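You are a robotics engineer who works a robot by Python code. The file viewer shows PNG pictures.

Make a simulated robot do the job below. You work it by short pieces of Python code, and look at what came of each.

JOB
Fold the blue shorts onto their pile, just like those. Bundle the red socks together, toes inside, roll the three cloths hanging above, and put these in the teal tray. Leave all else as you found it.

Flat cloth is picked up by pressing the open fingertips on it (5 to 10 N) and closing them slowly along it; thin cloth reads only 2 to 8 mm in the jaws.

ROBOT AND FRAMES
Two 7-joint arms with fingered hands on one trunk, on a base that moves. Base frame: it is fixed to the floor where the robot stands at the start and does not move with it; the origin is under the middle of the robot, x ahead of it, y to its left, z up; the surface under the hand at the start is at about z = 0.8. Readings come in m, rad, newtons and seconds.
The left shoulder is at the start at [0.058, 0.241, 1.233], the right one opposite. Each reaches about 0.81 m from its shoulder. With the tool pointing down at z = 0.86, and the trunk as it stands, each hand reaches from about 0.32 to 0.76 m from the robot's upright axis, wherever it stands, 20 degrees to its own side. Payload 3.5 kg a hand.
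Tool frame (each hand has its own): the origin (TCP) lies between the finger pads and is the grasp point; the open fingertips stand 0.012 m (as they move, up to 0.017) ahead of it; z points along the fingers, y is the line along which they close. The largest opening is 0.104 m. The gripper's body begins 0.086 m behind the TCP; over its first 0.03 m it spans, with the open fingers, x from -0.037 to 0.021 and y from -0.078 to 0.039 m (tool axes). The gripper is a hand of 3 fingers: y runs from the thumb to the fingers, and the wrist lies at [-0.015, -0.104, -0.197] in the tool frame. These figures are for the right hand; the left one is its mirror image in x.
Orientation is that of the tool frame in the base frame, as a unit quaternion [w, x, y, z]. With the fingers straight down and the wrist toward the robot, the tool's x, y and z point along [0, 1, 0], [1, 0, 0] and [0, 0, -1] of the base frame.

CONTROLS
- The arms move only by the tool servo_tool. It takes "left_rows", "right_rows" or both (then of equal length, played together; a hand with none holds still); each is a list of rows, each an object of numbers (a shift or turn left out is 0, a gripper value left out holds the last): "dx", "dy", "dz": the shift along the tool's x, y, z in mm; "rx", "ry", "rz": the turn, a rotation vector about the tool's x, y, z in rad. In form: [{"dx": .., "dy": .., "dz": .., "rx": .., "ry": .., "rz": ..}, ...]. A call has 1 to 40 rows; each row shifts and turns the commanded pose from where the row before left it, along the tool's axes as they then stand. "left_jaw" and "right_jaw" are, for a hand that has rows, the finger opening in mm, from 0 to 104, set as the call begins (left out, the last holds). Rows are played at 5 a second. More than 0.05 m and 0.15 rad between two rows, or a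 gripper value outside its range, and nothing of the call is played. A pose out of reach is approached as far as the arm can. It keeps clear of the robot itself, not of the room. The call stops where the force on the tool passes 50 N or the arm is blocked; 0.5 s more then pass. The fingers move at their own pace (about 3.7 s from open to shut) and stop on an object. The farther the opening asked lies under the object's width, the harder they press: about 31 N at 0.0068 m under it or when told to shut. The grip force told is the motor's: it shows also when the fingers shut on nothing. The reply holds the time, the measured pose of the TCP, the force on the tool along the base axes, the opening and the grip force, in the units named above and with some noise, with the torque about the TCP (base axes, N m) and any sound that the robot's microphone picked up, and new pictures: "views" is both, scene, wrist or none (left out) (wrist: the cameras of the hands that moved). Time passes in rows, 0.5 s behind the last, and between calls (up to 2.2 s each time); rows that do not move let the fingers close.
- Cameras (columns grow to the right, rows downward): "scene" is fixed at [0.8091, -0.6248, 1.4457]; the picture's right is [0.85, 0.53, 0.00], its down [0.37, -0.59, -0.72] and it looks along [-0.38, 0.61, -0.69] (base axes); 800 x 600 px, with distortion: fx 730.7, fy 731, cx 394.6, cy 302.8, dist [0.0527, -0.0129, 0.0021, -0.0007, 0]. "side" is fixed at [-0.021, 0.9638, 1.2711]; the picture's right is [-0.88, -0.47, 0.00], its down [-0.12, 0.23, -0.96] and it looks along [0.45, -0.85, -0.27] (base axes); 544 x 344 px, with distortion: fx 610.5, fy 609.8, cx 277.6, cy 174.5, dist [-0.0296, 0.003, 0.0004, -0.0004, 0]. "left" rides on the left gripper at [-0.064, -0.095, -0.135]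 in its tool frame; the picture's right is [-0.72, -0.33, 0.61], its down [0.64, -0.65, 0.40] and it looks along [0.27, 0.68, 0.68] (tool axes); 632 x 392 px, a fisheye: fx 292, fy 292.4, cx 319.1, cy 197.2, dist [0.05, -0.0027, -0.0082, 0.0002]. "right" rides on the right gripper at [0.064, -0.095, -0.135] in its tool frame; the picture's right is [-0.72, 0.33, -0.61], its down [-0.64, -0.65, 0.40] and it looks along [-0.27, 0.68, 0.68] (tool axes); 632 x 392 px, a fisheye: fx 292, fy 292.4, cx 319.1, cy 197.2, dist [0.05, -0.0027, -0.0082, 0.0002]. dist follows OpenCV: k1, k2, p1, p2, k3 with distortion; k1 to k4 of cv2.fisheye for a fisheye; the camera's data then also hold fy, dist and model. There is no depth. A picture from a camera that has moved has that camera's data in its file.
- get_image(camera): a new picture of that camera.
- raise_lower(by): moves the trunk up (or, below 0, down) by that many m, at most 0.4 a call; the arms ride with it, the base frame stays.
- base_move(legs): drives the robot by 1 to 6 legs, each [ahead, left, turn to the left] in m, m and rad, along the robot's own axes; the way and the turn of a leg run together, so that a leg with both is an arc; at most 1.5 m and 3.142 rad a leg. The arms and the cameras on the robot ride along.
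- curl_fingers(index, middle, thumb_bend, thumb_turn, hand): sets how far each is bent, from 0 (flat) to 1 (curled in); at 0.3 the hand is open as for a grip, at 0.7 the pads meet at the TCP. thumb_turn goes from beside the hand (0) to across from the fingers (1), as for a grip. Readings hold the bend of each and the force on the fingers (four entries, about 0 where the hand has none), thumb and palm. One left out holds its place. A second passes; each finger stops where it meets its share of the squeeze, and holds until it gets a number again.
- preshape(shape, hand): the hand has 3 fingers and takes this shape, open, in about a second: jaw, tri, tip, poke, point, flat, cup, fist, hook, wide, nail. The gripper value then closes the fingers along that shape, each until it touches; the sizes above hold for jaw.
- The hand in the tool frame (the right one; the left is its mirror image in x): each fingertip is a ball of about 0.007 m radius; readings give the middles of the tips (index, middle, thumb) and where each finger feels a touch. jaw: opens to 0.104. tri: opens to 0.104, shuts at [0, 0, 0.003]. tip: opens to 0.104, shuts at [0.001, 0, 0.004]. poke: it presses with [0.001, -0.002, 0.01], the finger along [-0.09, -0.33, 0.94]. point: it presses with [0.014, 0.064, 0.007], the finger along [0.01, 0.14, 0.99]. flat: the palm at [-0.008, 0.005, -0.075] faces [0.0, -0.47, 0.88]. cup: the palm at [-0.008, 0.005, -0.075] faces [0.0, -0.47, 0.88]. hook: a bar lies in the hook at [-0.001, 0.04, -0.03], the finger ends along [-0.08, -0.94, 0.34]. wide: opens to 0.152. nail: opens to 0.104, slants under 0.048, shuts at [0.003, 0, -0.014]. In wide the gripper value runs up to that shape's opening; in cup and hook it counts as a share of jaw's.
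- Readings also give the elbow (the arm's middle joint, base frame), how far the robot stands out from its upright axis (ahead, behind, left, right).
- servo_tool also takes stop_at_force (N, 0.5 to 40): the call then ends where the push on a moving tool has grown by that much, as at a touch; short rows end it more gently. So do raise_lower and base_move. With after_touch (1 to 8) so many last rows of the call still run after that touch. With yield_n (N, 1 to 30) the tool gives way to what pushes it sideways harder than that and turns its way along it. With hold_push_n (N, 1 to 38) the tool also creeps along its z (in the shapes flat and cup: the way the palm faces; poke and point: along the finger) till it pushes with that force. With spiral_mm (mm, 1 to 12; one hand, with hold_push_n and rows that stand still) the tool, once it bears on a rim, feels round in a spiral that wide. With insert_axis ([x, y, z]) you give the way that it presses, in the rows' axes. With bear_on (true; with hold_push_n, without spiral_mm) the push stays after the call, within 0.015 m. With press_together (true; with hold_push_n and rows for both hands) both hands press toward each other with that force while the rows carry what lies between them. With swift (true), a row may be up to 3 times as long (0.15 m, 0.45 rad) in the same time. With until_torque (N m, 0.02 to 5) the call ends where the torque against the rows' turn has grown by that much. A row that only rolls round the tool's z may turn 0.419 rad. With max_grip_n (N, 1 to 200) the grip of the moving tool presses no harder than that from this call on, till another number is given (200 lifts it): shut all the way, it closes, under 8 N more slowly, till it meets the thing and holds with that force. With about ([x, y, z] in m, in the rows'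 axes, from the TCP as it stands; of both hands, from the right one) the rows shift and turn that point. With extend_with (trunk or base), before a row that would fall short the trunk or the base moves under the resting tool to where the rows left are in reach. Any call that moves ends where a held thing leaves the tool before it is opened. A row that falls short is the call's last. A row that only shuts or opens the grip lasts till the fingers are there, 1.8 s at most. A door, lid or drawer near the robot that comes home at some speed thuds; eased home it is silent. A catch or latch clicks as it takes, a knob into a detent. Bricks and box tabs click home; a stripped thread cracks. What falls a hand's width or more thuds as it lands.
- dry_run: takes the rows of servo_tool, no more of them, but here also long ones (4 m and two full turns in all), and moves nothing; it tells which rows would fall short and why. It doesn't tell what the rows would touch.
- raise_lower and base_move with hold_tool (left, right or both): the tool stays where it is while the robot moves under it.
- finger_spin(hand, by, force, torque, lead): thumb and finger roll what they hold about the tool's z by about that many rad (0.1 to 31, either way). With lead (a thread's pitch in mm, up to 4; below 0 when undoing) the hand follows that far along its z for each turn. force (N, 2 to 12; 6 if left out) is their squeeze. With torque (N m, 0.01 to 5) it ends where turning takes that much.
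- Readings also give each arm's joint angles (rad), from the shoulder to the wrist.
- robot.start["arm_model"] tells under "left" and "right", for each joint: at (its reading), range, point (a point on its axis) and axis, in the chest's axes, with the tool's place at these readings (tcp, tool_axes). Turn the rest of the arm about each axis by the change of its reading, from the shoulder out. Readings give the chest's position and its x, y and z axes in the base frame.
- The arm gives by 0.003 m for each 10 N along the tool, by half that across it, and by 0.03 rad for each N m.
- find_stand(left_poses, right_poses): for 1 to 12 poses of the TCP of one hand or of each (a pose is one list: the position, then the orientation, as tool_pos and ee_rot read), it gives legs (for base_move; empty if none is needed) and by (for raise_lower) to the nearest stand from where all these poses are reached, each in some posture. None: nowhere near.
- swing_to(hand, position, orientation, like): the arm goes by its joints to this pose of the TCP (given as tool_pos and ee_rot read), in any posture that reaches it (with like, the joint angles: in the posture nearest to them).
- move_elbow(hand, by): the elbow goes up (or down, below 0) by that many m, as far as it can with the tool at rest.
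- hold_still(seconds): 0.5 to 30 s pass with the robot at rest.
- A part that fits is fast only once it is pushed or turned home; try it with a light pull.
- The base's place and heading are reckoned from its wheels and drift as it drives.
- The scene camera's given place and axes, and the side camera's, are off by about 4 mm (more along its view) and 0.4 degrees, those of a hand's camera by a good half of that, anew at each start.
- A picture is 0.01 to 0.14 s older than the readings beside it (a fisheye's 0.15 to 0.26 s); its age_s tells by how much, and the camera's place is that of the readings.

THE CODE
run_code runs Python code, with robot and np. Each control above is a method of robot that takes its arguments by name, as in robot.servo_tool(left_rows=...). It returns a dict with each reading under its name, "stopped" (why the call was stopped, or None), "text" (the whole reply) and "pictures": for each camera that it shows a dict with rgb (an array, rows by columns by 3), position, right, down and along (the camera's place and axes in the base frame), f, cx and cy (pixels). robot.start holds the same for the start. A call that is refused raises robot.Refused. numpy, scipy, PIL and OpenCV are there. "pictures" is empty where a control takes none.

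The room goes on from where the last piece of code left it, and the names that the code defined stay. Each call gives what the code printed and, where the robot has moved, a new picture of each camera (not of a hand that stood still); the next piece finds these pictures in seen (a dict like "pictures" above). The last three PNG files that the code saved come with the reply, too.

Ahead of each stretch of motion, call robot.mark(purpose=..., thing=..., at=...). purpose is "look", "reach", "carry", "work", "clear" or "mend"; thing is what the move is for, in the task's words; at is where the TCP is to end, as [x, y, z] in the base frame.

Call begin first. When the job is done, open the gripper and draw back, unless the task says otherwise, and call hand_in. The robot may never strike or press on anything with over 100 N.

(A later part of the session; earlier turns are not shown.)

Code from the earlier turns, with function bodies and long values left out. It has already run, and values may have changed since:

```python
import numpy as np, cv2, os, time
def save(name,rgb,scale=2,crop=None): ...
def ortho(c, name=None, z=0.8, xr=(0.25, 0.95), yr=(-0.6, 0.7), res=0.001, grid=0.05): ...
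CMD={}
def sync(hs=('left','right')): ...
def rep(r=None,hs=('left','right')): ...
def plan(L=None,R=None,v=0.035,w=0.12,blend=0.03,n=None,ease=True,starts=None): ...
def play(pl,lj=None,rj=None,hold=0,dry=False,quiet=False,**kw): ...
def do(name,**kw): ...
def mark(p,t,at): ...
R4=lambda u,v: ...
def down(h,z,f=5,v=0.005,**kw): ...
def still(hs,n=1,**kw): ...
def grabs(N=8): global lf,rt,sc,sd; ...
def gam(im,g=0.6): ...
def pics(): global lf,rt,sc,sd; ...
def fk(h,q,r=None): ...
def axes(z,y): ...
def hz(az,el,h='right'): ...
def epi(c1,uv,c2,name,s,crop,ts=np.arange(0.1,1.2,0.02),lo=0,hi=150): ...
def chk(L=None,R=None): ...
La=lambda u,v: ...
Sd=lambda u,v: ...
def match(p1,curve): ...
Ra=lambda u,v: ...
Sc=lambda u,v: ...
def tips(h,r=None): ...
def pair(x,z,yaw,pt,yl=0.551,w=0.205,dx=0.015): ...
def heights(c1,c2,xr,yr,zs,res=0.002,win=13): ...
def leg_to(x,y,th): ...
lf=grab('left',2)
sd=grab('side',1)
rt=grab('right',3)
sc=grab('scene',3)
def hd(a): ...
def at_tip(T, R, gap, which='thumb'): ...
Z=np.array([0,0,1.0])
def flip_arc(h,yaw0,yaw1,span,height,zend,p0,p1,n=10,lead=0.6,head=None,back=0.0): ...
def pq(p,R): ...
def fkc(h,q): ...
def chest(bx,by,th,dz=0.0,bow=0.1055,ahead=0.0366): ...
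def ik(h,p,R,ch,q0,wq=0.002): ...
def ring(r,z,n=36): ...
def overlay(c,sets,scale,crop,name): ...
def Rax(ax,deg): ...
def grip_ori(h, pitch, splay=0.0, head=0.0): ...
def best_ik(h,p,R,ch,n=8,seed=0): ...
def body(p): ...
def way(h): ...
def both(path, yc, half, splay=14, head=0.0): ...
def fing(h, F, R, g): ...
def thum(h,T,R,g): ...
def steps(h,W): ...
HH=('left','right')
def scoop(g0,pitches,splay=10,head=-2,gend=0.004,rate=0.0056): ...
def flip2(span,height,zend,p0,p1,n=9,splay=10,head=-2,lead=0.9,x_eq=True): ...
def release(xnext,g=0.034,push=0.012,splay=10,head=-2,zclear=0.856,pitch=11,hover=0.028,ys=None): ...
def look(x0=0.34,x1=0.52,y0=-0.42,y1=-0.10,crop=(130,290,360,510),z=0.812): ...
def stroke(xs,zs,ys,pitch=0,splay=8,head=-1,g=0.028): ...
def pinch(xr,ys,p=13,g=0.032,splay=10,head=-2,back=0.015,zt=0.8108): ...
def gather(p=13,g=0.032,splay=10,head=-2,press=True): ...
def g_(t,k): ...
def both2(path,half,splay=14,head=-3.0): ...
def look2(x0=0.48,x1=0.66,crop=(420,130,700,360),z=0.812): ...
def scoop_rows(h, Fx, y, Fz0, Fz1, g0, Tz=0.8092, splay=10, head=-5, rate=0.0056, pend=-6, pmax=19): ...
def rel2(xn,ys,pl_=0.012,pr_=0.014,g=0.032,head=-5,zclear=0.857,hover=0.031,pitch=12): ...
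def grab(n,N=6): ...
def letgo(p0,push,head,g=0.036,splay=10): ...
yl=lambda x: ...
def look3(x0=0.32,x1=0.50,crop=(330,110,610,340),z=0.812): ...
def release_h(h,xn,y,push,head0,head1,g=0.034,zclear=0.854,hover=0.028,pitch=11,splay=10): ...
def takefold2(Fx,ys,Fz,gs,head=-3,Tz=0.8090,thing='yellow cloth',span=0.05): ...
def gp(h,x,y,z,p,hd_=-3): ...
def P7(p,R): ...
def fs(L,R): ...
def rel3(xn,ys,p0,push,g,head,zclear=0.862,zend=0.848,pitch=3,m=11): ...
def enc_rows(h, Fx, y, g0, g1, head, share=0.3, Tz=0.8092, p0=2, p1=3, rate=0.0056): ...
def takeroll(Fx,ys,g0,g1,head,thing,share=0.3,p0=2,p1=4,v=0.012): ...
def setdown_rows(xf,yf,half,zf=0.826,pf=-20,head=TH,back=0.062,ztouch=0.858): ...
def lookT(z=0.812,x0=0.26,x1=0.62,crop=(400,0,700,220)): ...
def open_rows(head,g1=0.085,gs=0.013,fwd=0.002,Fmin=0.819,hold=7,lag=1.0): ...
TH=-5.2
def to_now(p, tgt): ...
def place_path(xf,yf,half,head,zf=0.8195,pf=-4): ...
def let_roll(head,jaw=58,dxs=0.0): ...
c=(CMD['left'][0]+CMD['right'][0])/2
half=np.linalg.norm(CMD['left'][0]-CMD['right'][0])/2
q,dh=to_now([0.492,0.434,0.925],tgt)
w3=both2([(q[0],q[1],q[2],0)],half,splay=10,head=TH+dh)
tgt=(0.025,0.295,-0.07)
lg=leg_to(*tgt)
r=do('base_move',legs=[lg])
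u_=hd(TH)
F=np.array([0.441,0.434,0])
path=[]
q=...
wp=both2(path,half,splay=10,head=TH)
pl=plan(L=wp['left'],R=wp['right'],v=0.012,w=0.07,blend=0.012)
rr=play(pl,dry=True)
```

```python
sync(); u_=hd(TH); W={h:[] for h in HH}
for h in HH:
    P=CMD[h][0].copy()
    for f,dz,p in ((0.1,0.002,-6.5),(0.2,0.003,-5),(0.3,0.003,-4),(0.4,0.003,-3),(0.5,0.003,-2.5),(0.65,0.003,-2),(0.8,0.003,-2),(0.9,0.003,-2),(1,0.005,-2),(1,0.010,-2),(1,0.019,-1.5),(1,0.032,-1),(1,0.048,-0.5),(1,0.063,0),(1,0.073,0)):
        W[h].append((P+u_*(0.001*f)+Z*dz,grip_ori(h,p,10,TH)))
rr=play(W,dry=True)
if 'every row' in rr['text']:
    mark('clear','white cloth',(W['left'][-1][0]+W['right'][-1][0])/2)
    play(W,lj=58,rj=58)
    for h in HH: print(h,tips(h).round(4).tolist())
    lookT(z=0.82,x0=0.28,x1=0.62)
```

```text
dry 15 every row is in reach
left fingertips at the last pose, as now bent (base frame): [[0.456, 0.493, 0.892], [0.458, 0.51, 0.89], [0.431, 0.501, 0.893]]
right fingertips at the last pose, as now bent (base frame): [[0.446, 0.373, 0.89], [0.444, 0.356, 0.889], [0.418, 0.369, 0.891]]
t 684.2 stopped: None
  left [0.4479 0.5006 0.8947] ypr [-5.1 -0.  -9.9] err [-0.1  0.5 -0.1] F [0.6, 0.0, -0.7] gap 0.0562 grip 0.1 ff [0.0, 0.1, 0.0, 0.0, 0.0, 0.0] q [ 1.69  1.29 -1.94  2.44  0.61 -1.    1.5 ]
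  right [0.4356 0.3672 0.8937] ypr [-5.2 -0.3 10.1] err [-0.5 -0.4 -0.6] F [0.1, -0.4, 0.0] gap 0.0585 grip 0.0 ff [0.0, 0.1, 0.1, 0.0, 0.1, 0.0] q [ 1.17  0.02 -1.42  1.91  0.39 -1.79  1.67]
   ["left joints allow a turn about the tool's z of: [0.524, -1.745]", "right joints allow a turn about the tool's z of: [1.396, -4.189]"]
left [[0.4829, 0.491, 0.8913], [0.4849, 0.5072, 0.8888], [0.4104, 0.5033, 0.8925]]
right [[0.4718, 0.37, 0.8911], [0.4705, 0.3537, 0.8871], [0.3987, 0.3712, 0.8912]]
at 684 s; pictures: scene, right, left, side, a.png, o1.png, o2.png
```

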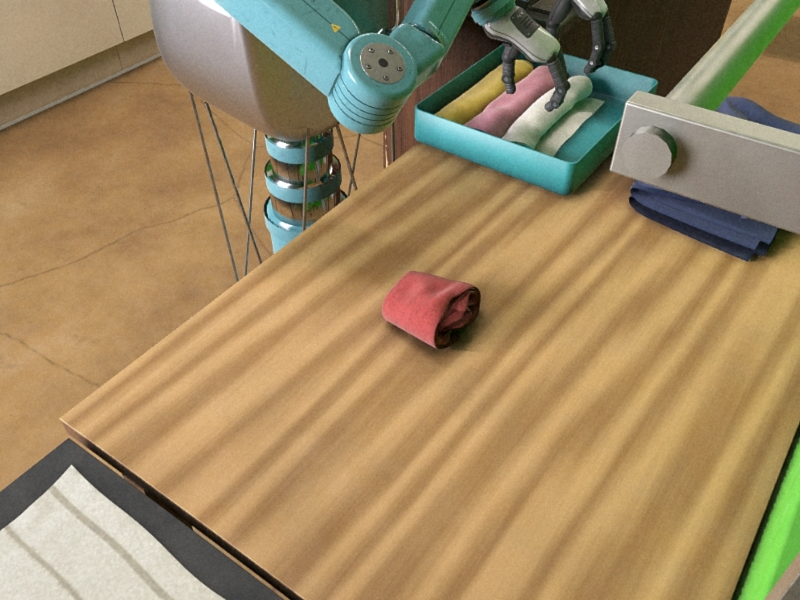

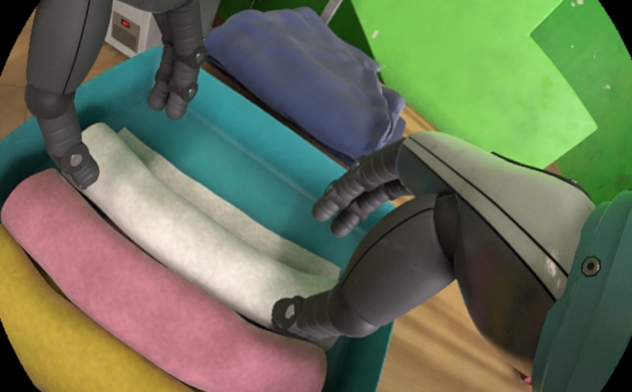

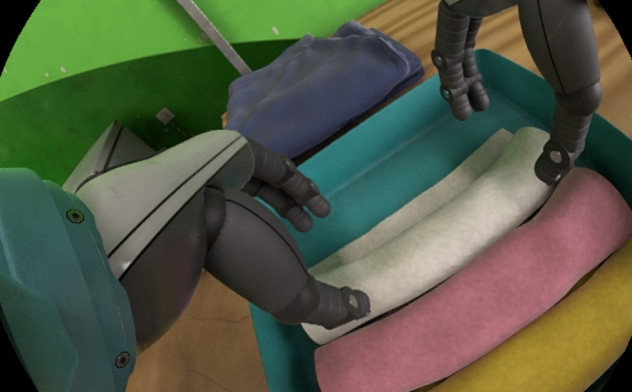

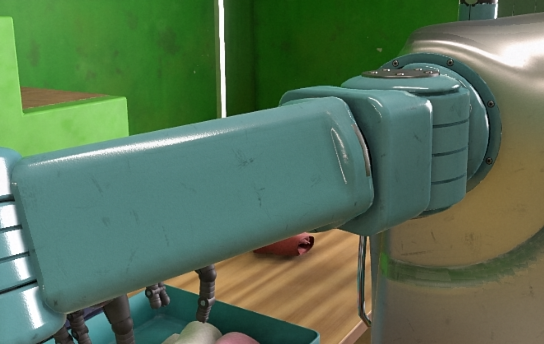

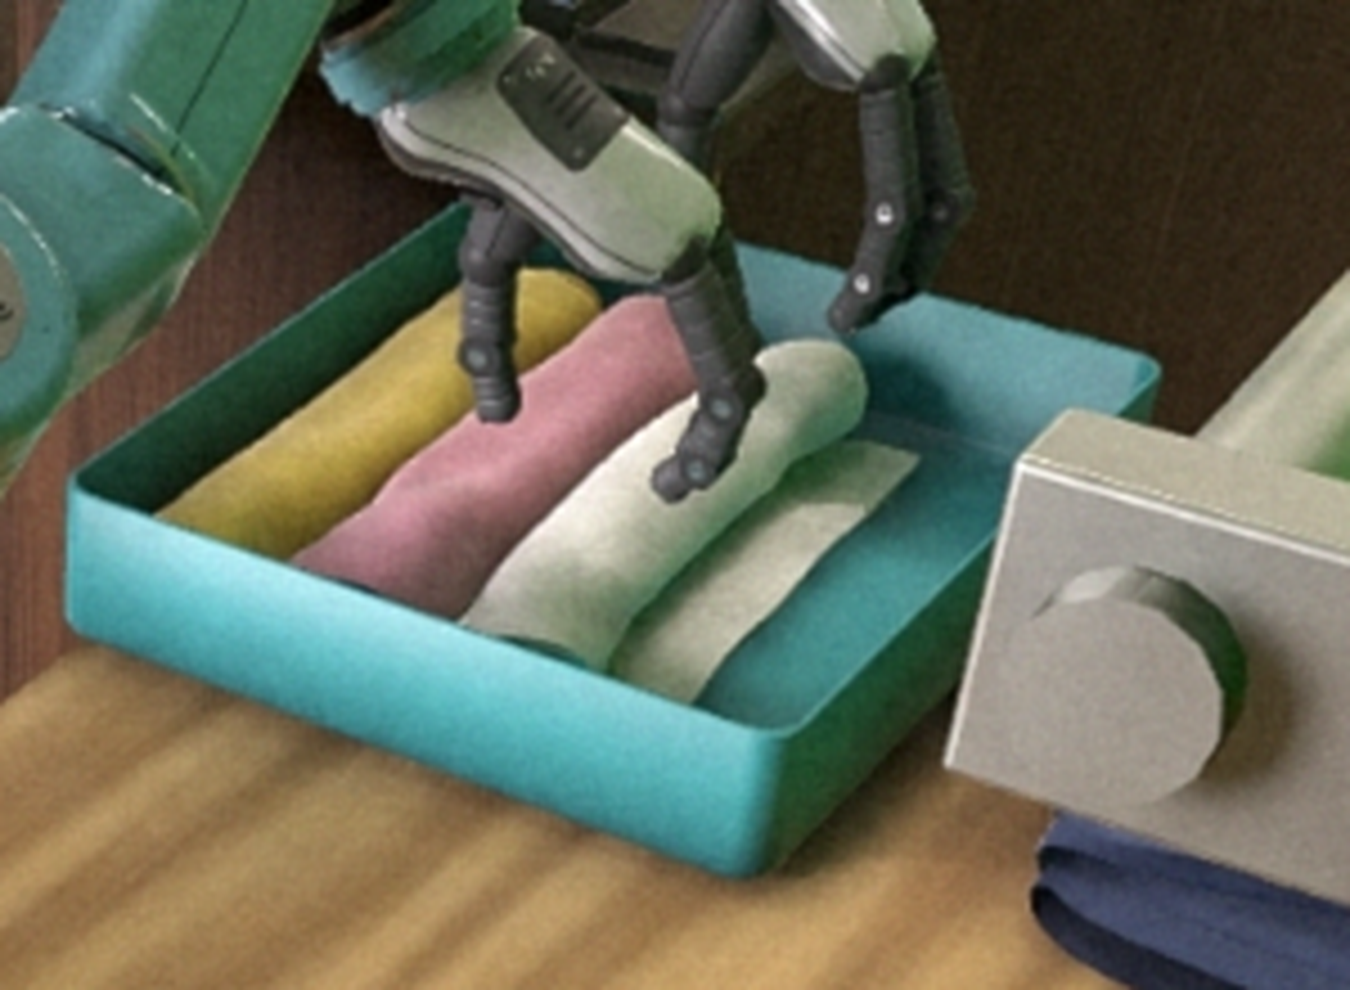

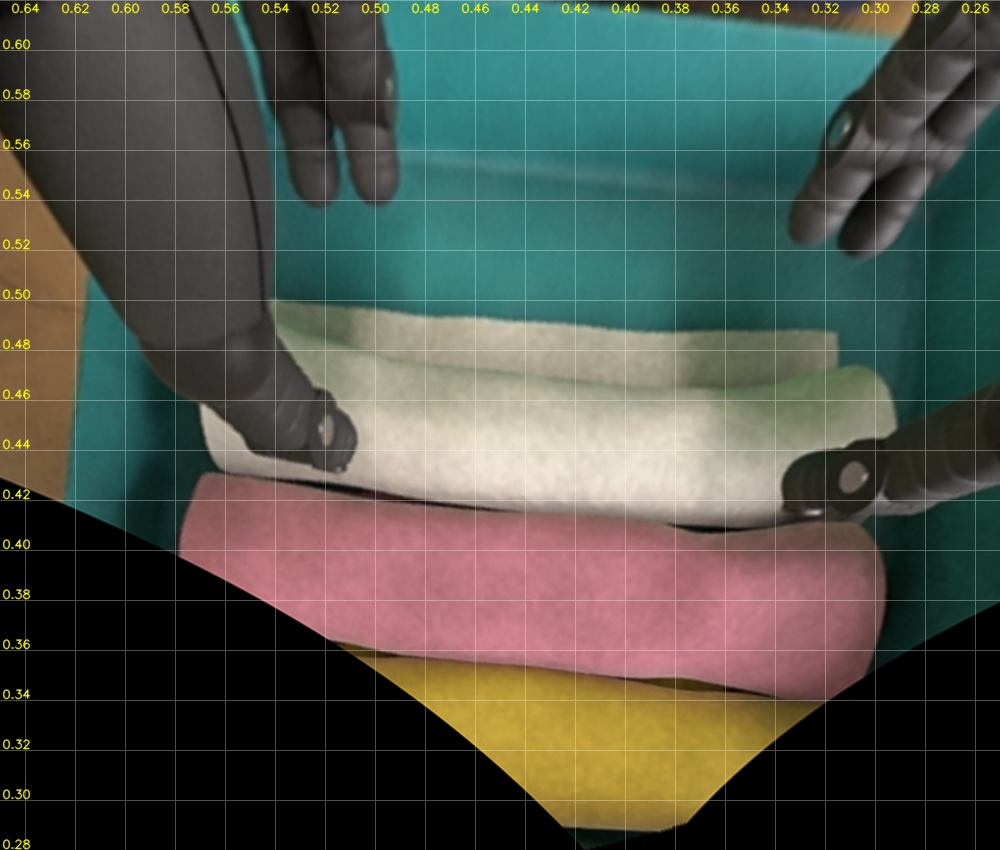

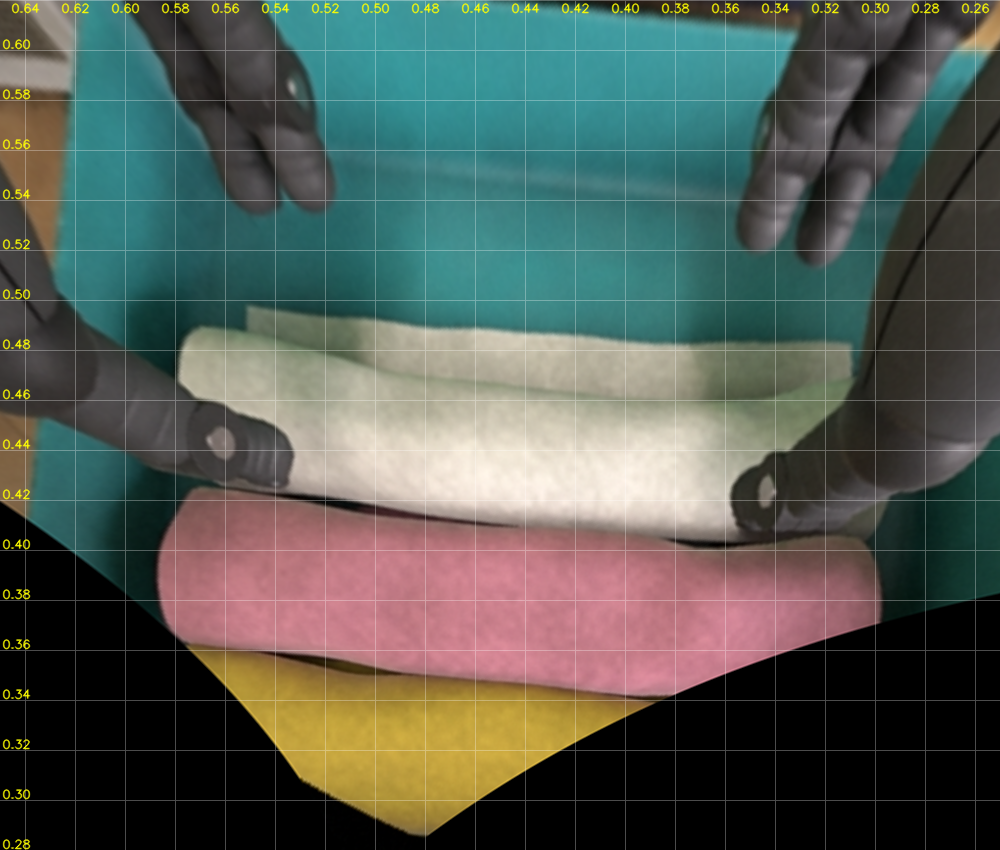

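```python
ortho(sc,'o3.png',z=0.805,xr=(0.26,0.60),yr=(0.28,0.66),res=0.0004,grid=0.01)
print(sc['position'],lf['position'],rt['position'])
ortho(lf,'o1.png',z=0.805,xr=(0.38,0.60),yr=(0.25,0.62),res=0.0004,grid=0.01)
ortho(rt,'o2.png',z=0.805,xr=(0.38,0.60),yr=(0.25,0.62),res=0.0004,grid=0.01)
```

```text
[ 0.8091 -0.6248  1.4457] [0.3511 0.4697 1.0392] [0.3457 0.4157 1.0378]
at 684 s; pictures: o3.png, o1.png, o2.png
```

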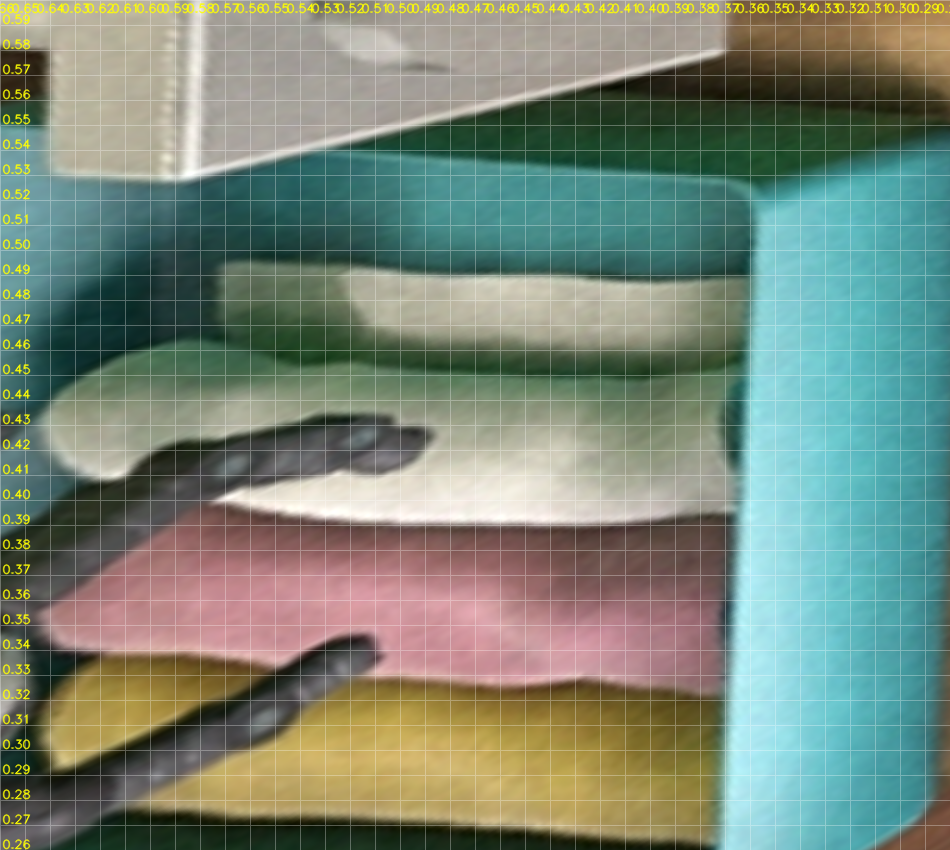

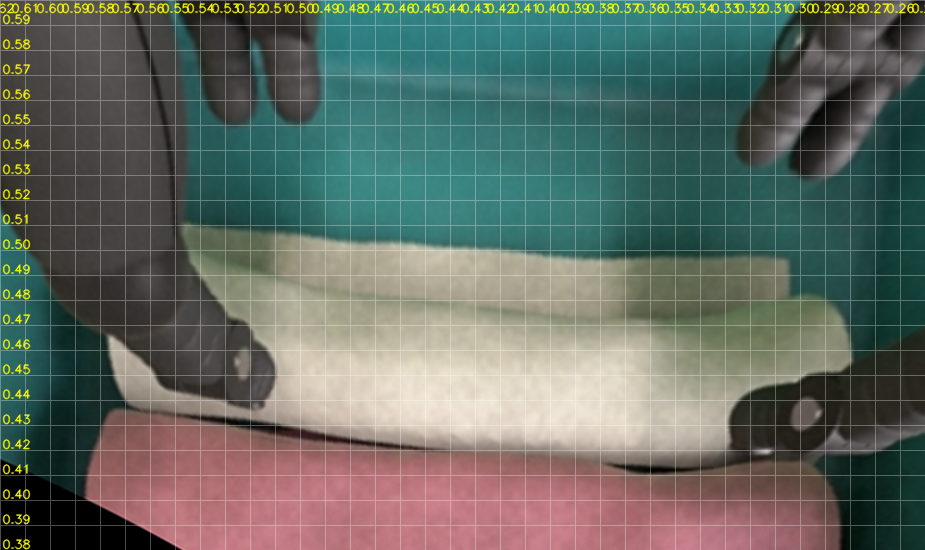

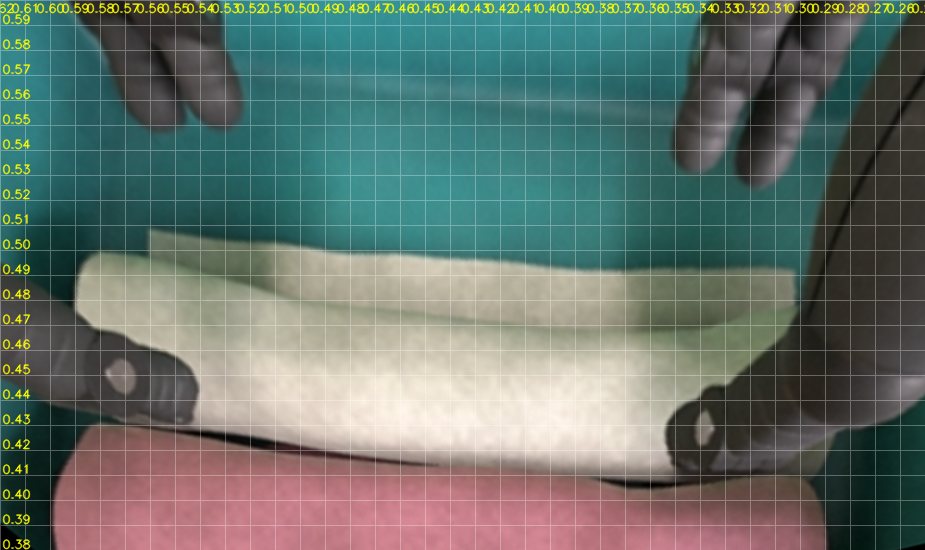

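```python
sync(); u_=hd(TH); X0={'left':np.array([0.445,0.500,0]),'right':np.array([0.434,0.366,0])}
spec=[(-0.018,0.8375,-13),(-0.013,0.8375,-13),(-0.005,0.8378,-13),(0.004,0.838,-13),(0.013,0.838,-13),(0.022,0.838,-13),(0.031,0.838,-13),(0.040,0.838,-12),(0.048,0.8375,-10.5),(0.056,0.8365,-8),(0.063,0.8345,-5),(0.068,0.8322,-2),(0.072,0.8295,0)]
S={h:[fing(h,X0[h]+u_*dx+Z*z,grip_ori(h,p,10,TH),0.057) for dx,z,p in spec] for h in HH}
pl=plan(L=[(S['left'][0][0]+Z*0.016,S['left'][0][1]),S['left'][0]],R=[(S['right'][0][0]+Z*0.016,S['right'][0][1]),S['right'][0]],v=0.013,w=0.08,blend=0.008)
W={h:pl[h]+S[h][1:] for h in HH}
rr=play(W,dry=True)
if 'every row' in rr['text']:
    mark('mend','white cloth',(W['left'][-1][0]+W['right'][-1][0])/2)
    play(W)
    for h in HH: print(h,tips(h).round(4).tolist())
    lookT(z=0.82,x0=0.34,x1=0.62)
```

```text
dry 19 every row is in reach
left fingertips at the last pose, as now bent (base frame): [[0.516, 0.485, 0.831], [0.518, 0.501, 0.828], [0.444, 0.497, 0.831]]
right fingertips at the last pose, as now bent (base frame): [[0.507, 0.367, 0.832], [0.506, 0.35, 0.829], [0.434, 0.368, 0.831]]
t 688.5 stopped: None
  left [0.4808 0.4946 0.8347] ypr [ -5.3  -0.  -10.1] err [-0.4 -0.3  0.8] F [-0.7, 0.4, 2.5] gap 0.0573 grip 0.0 ff [0.1, 0.0, 0.1, 0.0, 0.0, 0.1] q [ 1.56  1.15 -1.98  2.22  0.46 -0.87  1.59]
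  right [0.4705 0.3638 0.835 ] ypr [-5.1  0.1 10.2] err [-0.  -0.7  1.1] F [-0.4, 0.7, 2.0] gap 0.0585 grip 0.0 ff [0.1, 0.1, 0.0, 0.0, 0.1, 0.1] q [ 1.1   0.05 -1.47  1.73  0.31 -1.57  1.63]
   ["left joints allow a turn about the tool's z of: [0.698, -1.92]", "right joints allow a turn about the tool's z of: [1.396, -1.222]"]
left [[0.5157, 0.4849, 0.8314], [0.5168, 0.502, 0.8281], [0.4433, 0.4974, 0.8325]]
right [[0.5067, 0.3666, 0.8327], [0.5054, 0.3503, 0.8286], [0.4336, 0.3678, 0.8322]]
at 688 s; pictures: scene, right, left, side, a.png, o1.png, o2.png
```

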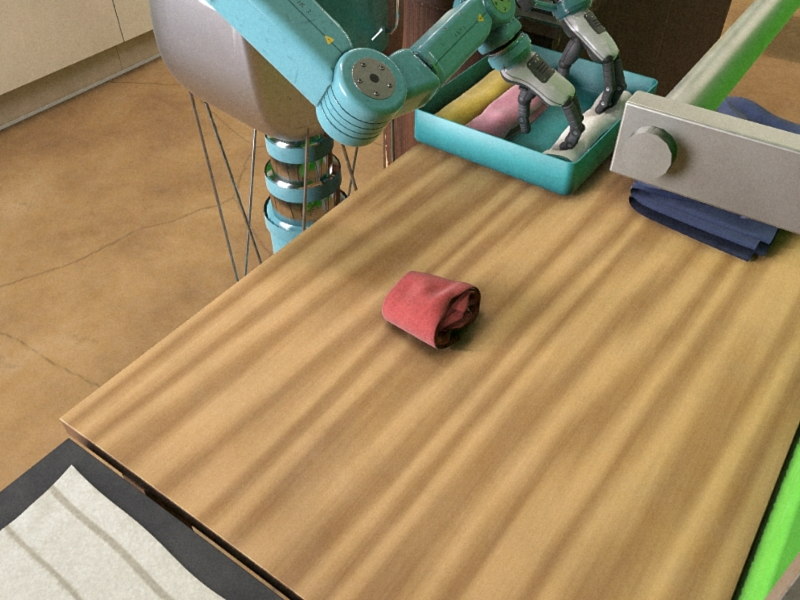

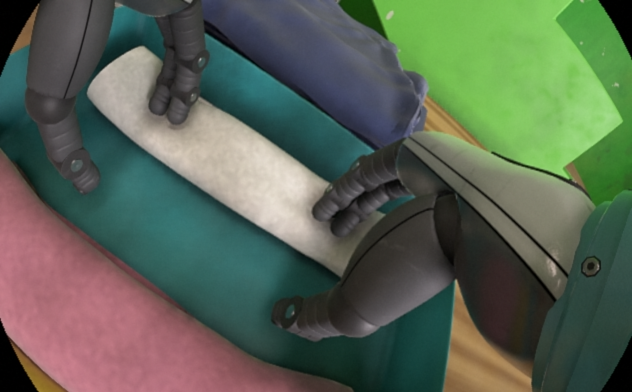

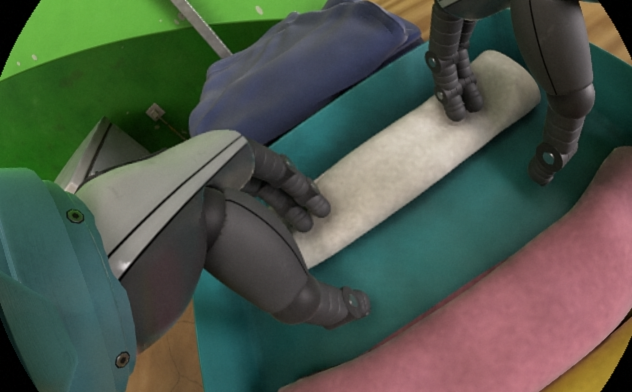

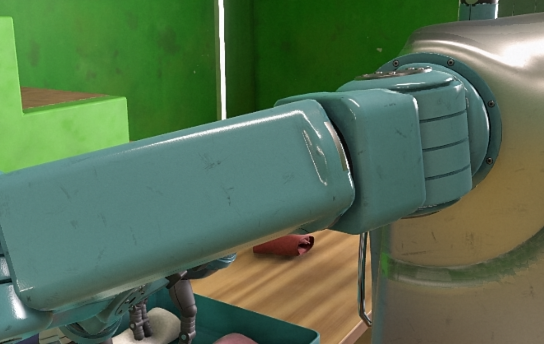

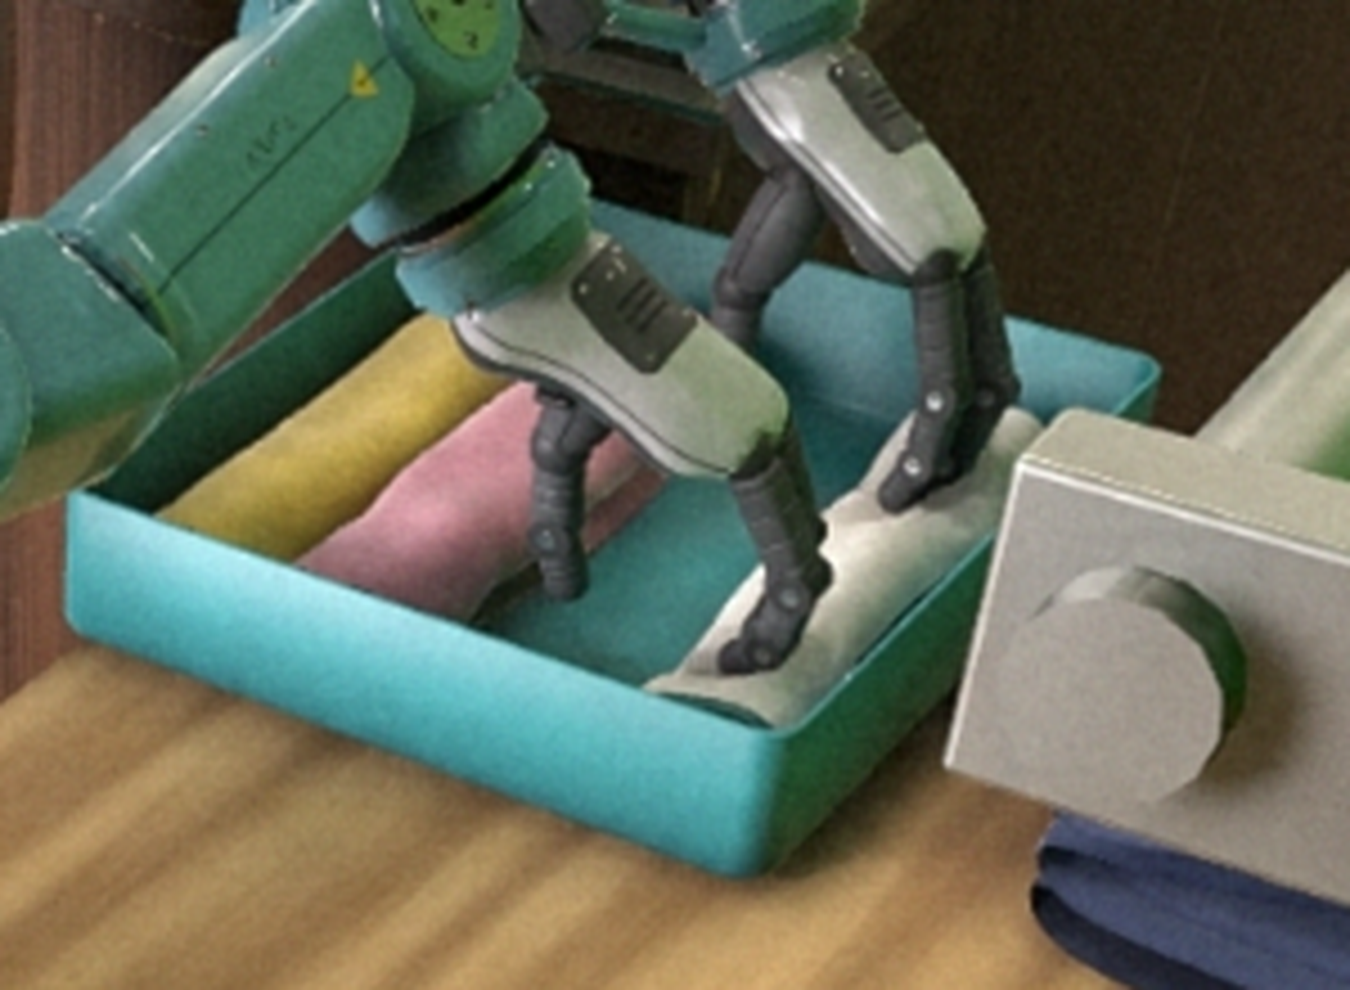

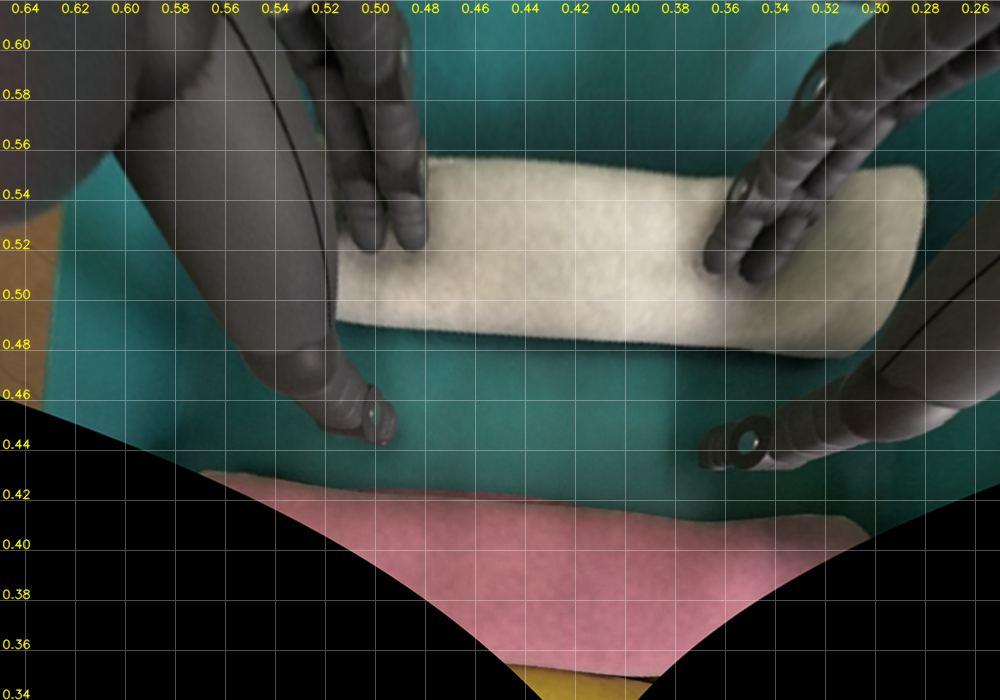

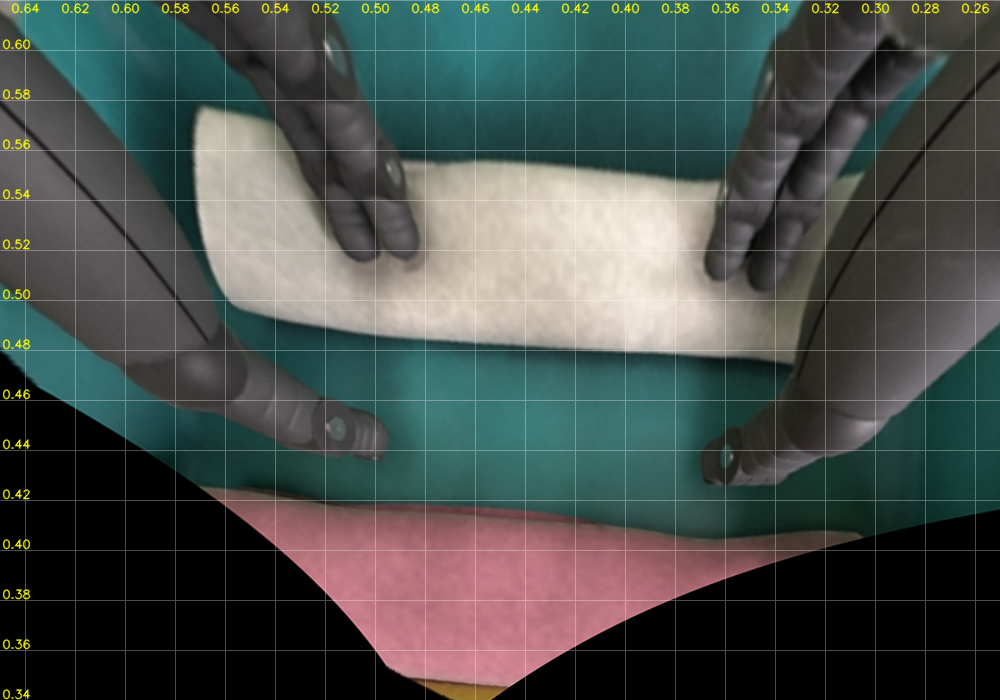

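```python
def avg(cam,n=6):
    cs=[grab(cam,1) for _ in range(n)]; c=dict(cs[-1]); c['rgb']=np.mean([x['rgb'].astype(float) for x in cs],0); return c
S_=avg('scene'); D_=avg('side'); R_2=avg('right',3)
def gm(rgb,g=0.6): return 255*(np.clip(rgb,0,255)/255)**g
save('a.png',gm(S_['rgb'],0.7),10,(520,75,650,185))
save('b.png',gm(D_['rgb'],0.6),10,(90,280,220,344))
save('c.png',gm(R_2['rgb'],0.7),4,(60,20,400,310))
```

```text
at 688 s; pictures: a.png, b.png, c.png
```

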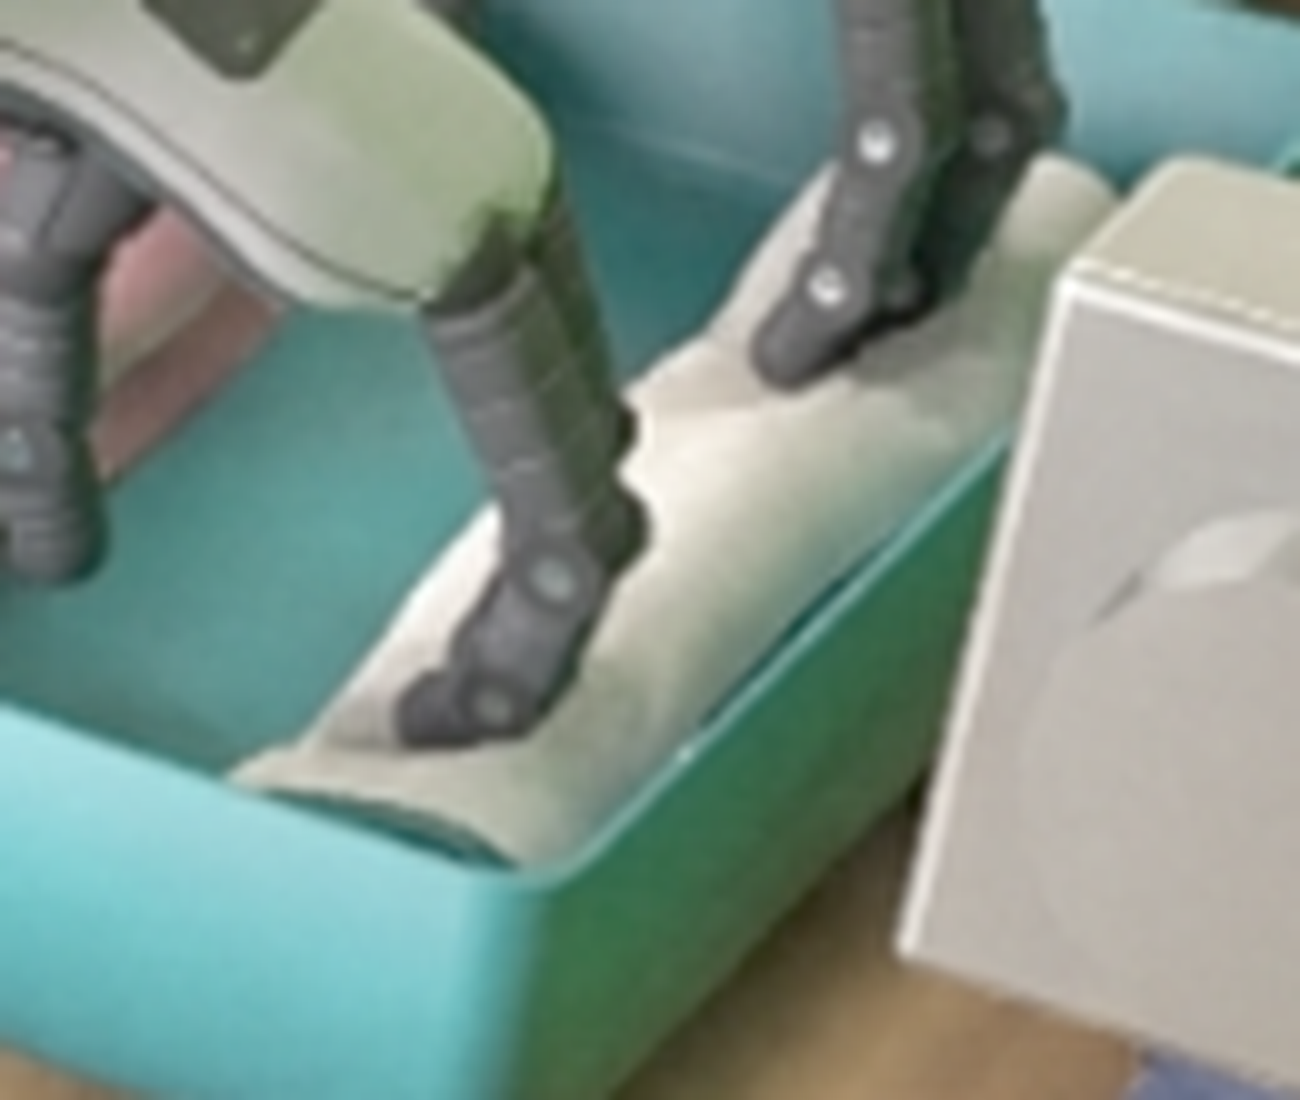

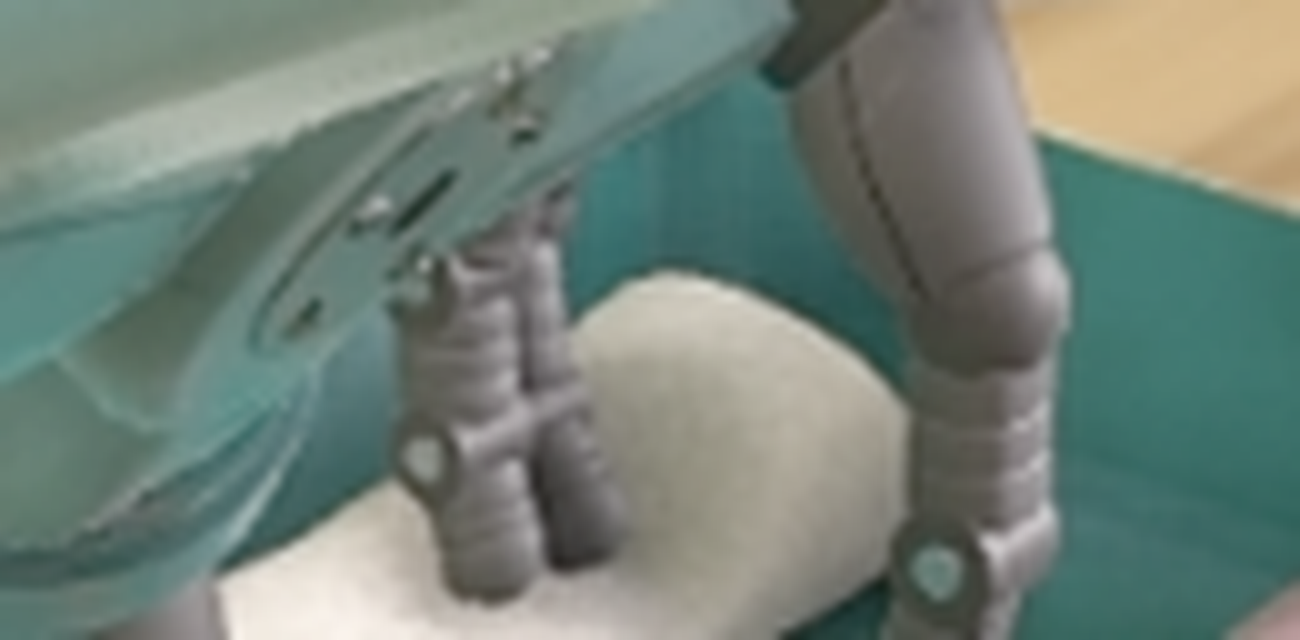

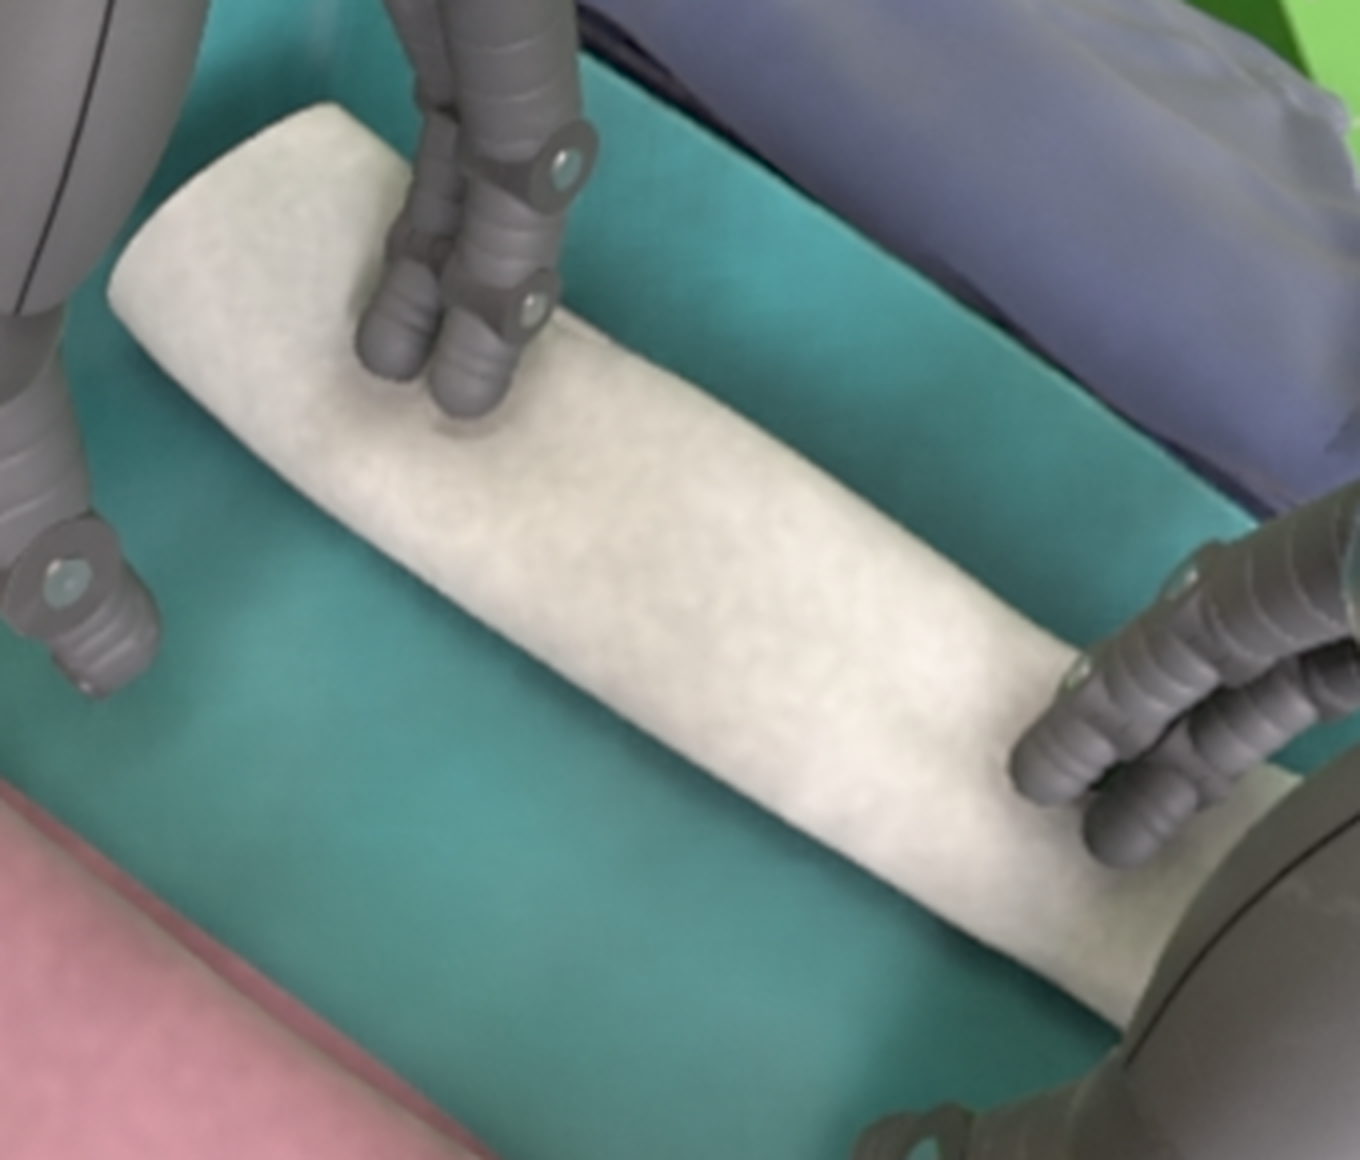

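```python
sync(); u_=hd(TH); W={h:[] for h in HH}
for h in HH:
    F0=tips(h)[:2].mean(0); F0[2]=0.8295
    for dx,dz,p in ((0.003,0,1),(0.008,0,2),(0.014,0,3.5),(0.019,0,5),(0.0235,0,6),(0.026,0,7),(0.027,0.001,7)):
        W[h].append(fing(h,F0+u_*dx+Z*dz,grip_ori(h,p,10,TH),0.057))
rr=play(W,dry=True)
if 'every row' in rr['text']:
    mark('mend','white cloth',(W['left'][-1][0]+W['right'][-1][0])/2)
    play(W)
    for h in HH: print(h,tips(h).round(4).tolist())
    lookT(z=0.82,x0=0.38,x1=0.64)
```

```text
dry 7 every row is in reach
left fingertips at the last pose, as now bent (base frame): [[0.543, 0.482, 0.831], [0.544, 0.499, 0.828], [0.471, 0.495, 0.822]]
right fingertips at the last pose, as now bent (base frame): [[0.534, 0.364, 0.832], [0.533, 0.347, 0.829], [0.462, 0.365, 0.822]]
t 690.4 stopped: None
  left [0.5074 0.4923 0.8307] ypr [ -6.5   7.3 -10. ] err [ 0.  -0.2  0.2] F [-0.8, 0.5, 1.9] gap 0.0581 grip 0.1 ff [0.1, 0.1, 0.1, 0.1, 0.0, 0.0] q [ 1.48  1.12 -1.94  2.17  0.25 -0.85  1.69]
  right [0.4974 0.3604 0.83  ] ypr [-4.   7.2  9.6] err [-0.1 -0.6 -0.5] F [-2.3, 0.3, 1.9] gap 0.0581 grip 0.1 ff [0.0, 0.0, 0.0, 0.0, 0.0, 0.0] q [ 1.12  0.05 -1.53  1.68  0.19 -1.51  1.66]
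   ["left joints allow a turn about the tool's z of: [0.873, -1.92]", "right joints allow a turn about the tool's z of: [1.396, -1.396]"]
left [[0.5425, 0.4826, 0.8319], [0.5447, 0.499, 0.8292], [0.4705, 0.495, 0.8238]]
right [[0.5336, 0.3631, 0.832], [0.5328, 0.3467, 0.8282], [0.4611, 0.3644, 0.8227]]
at 690 s; pictures: scene, right, left, side, a.png, o1.png, o2.png
```

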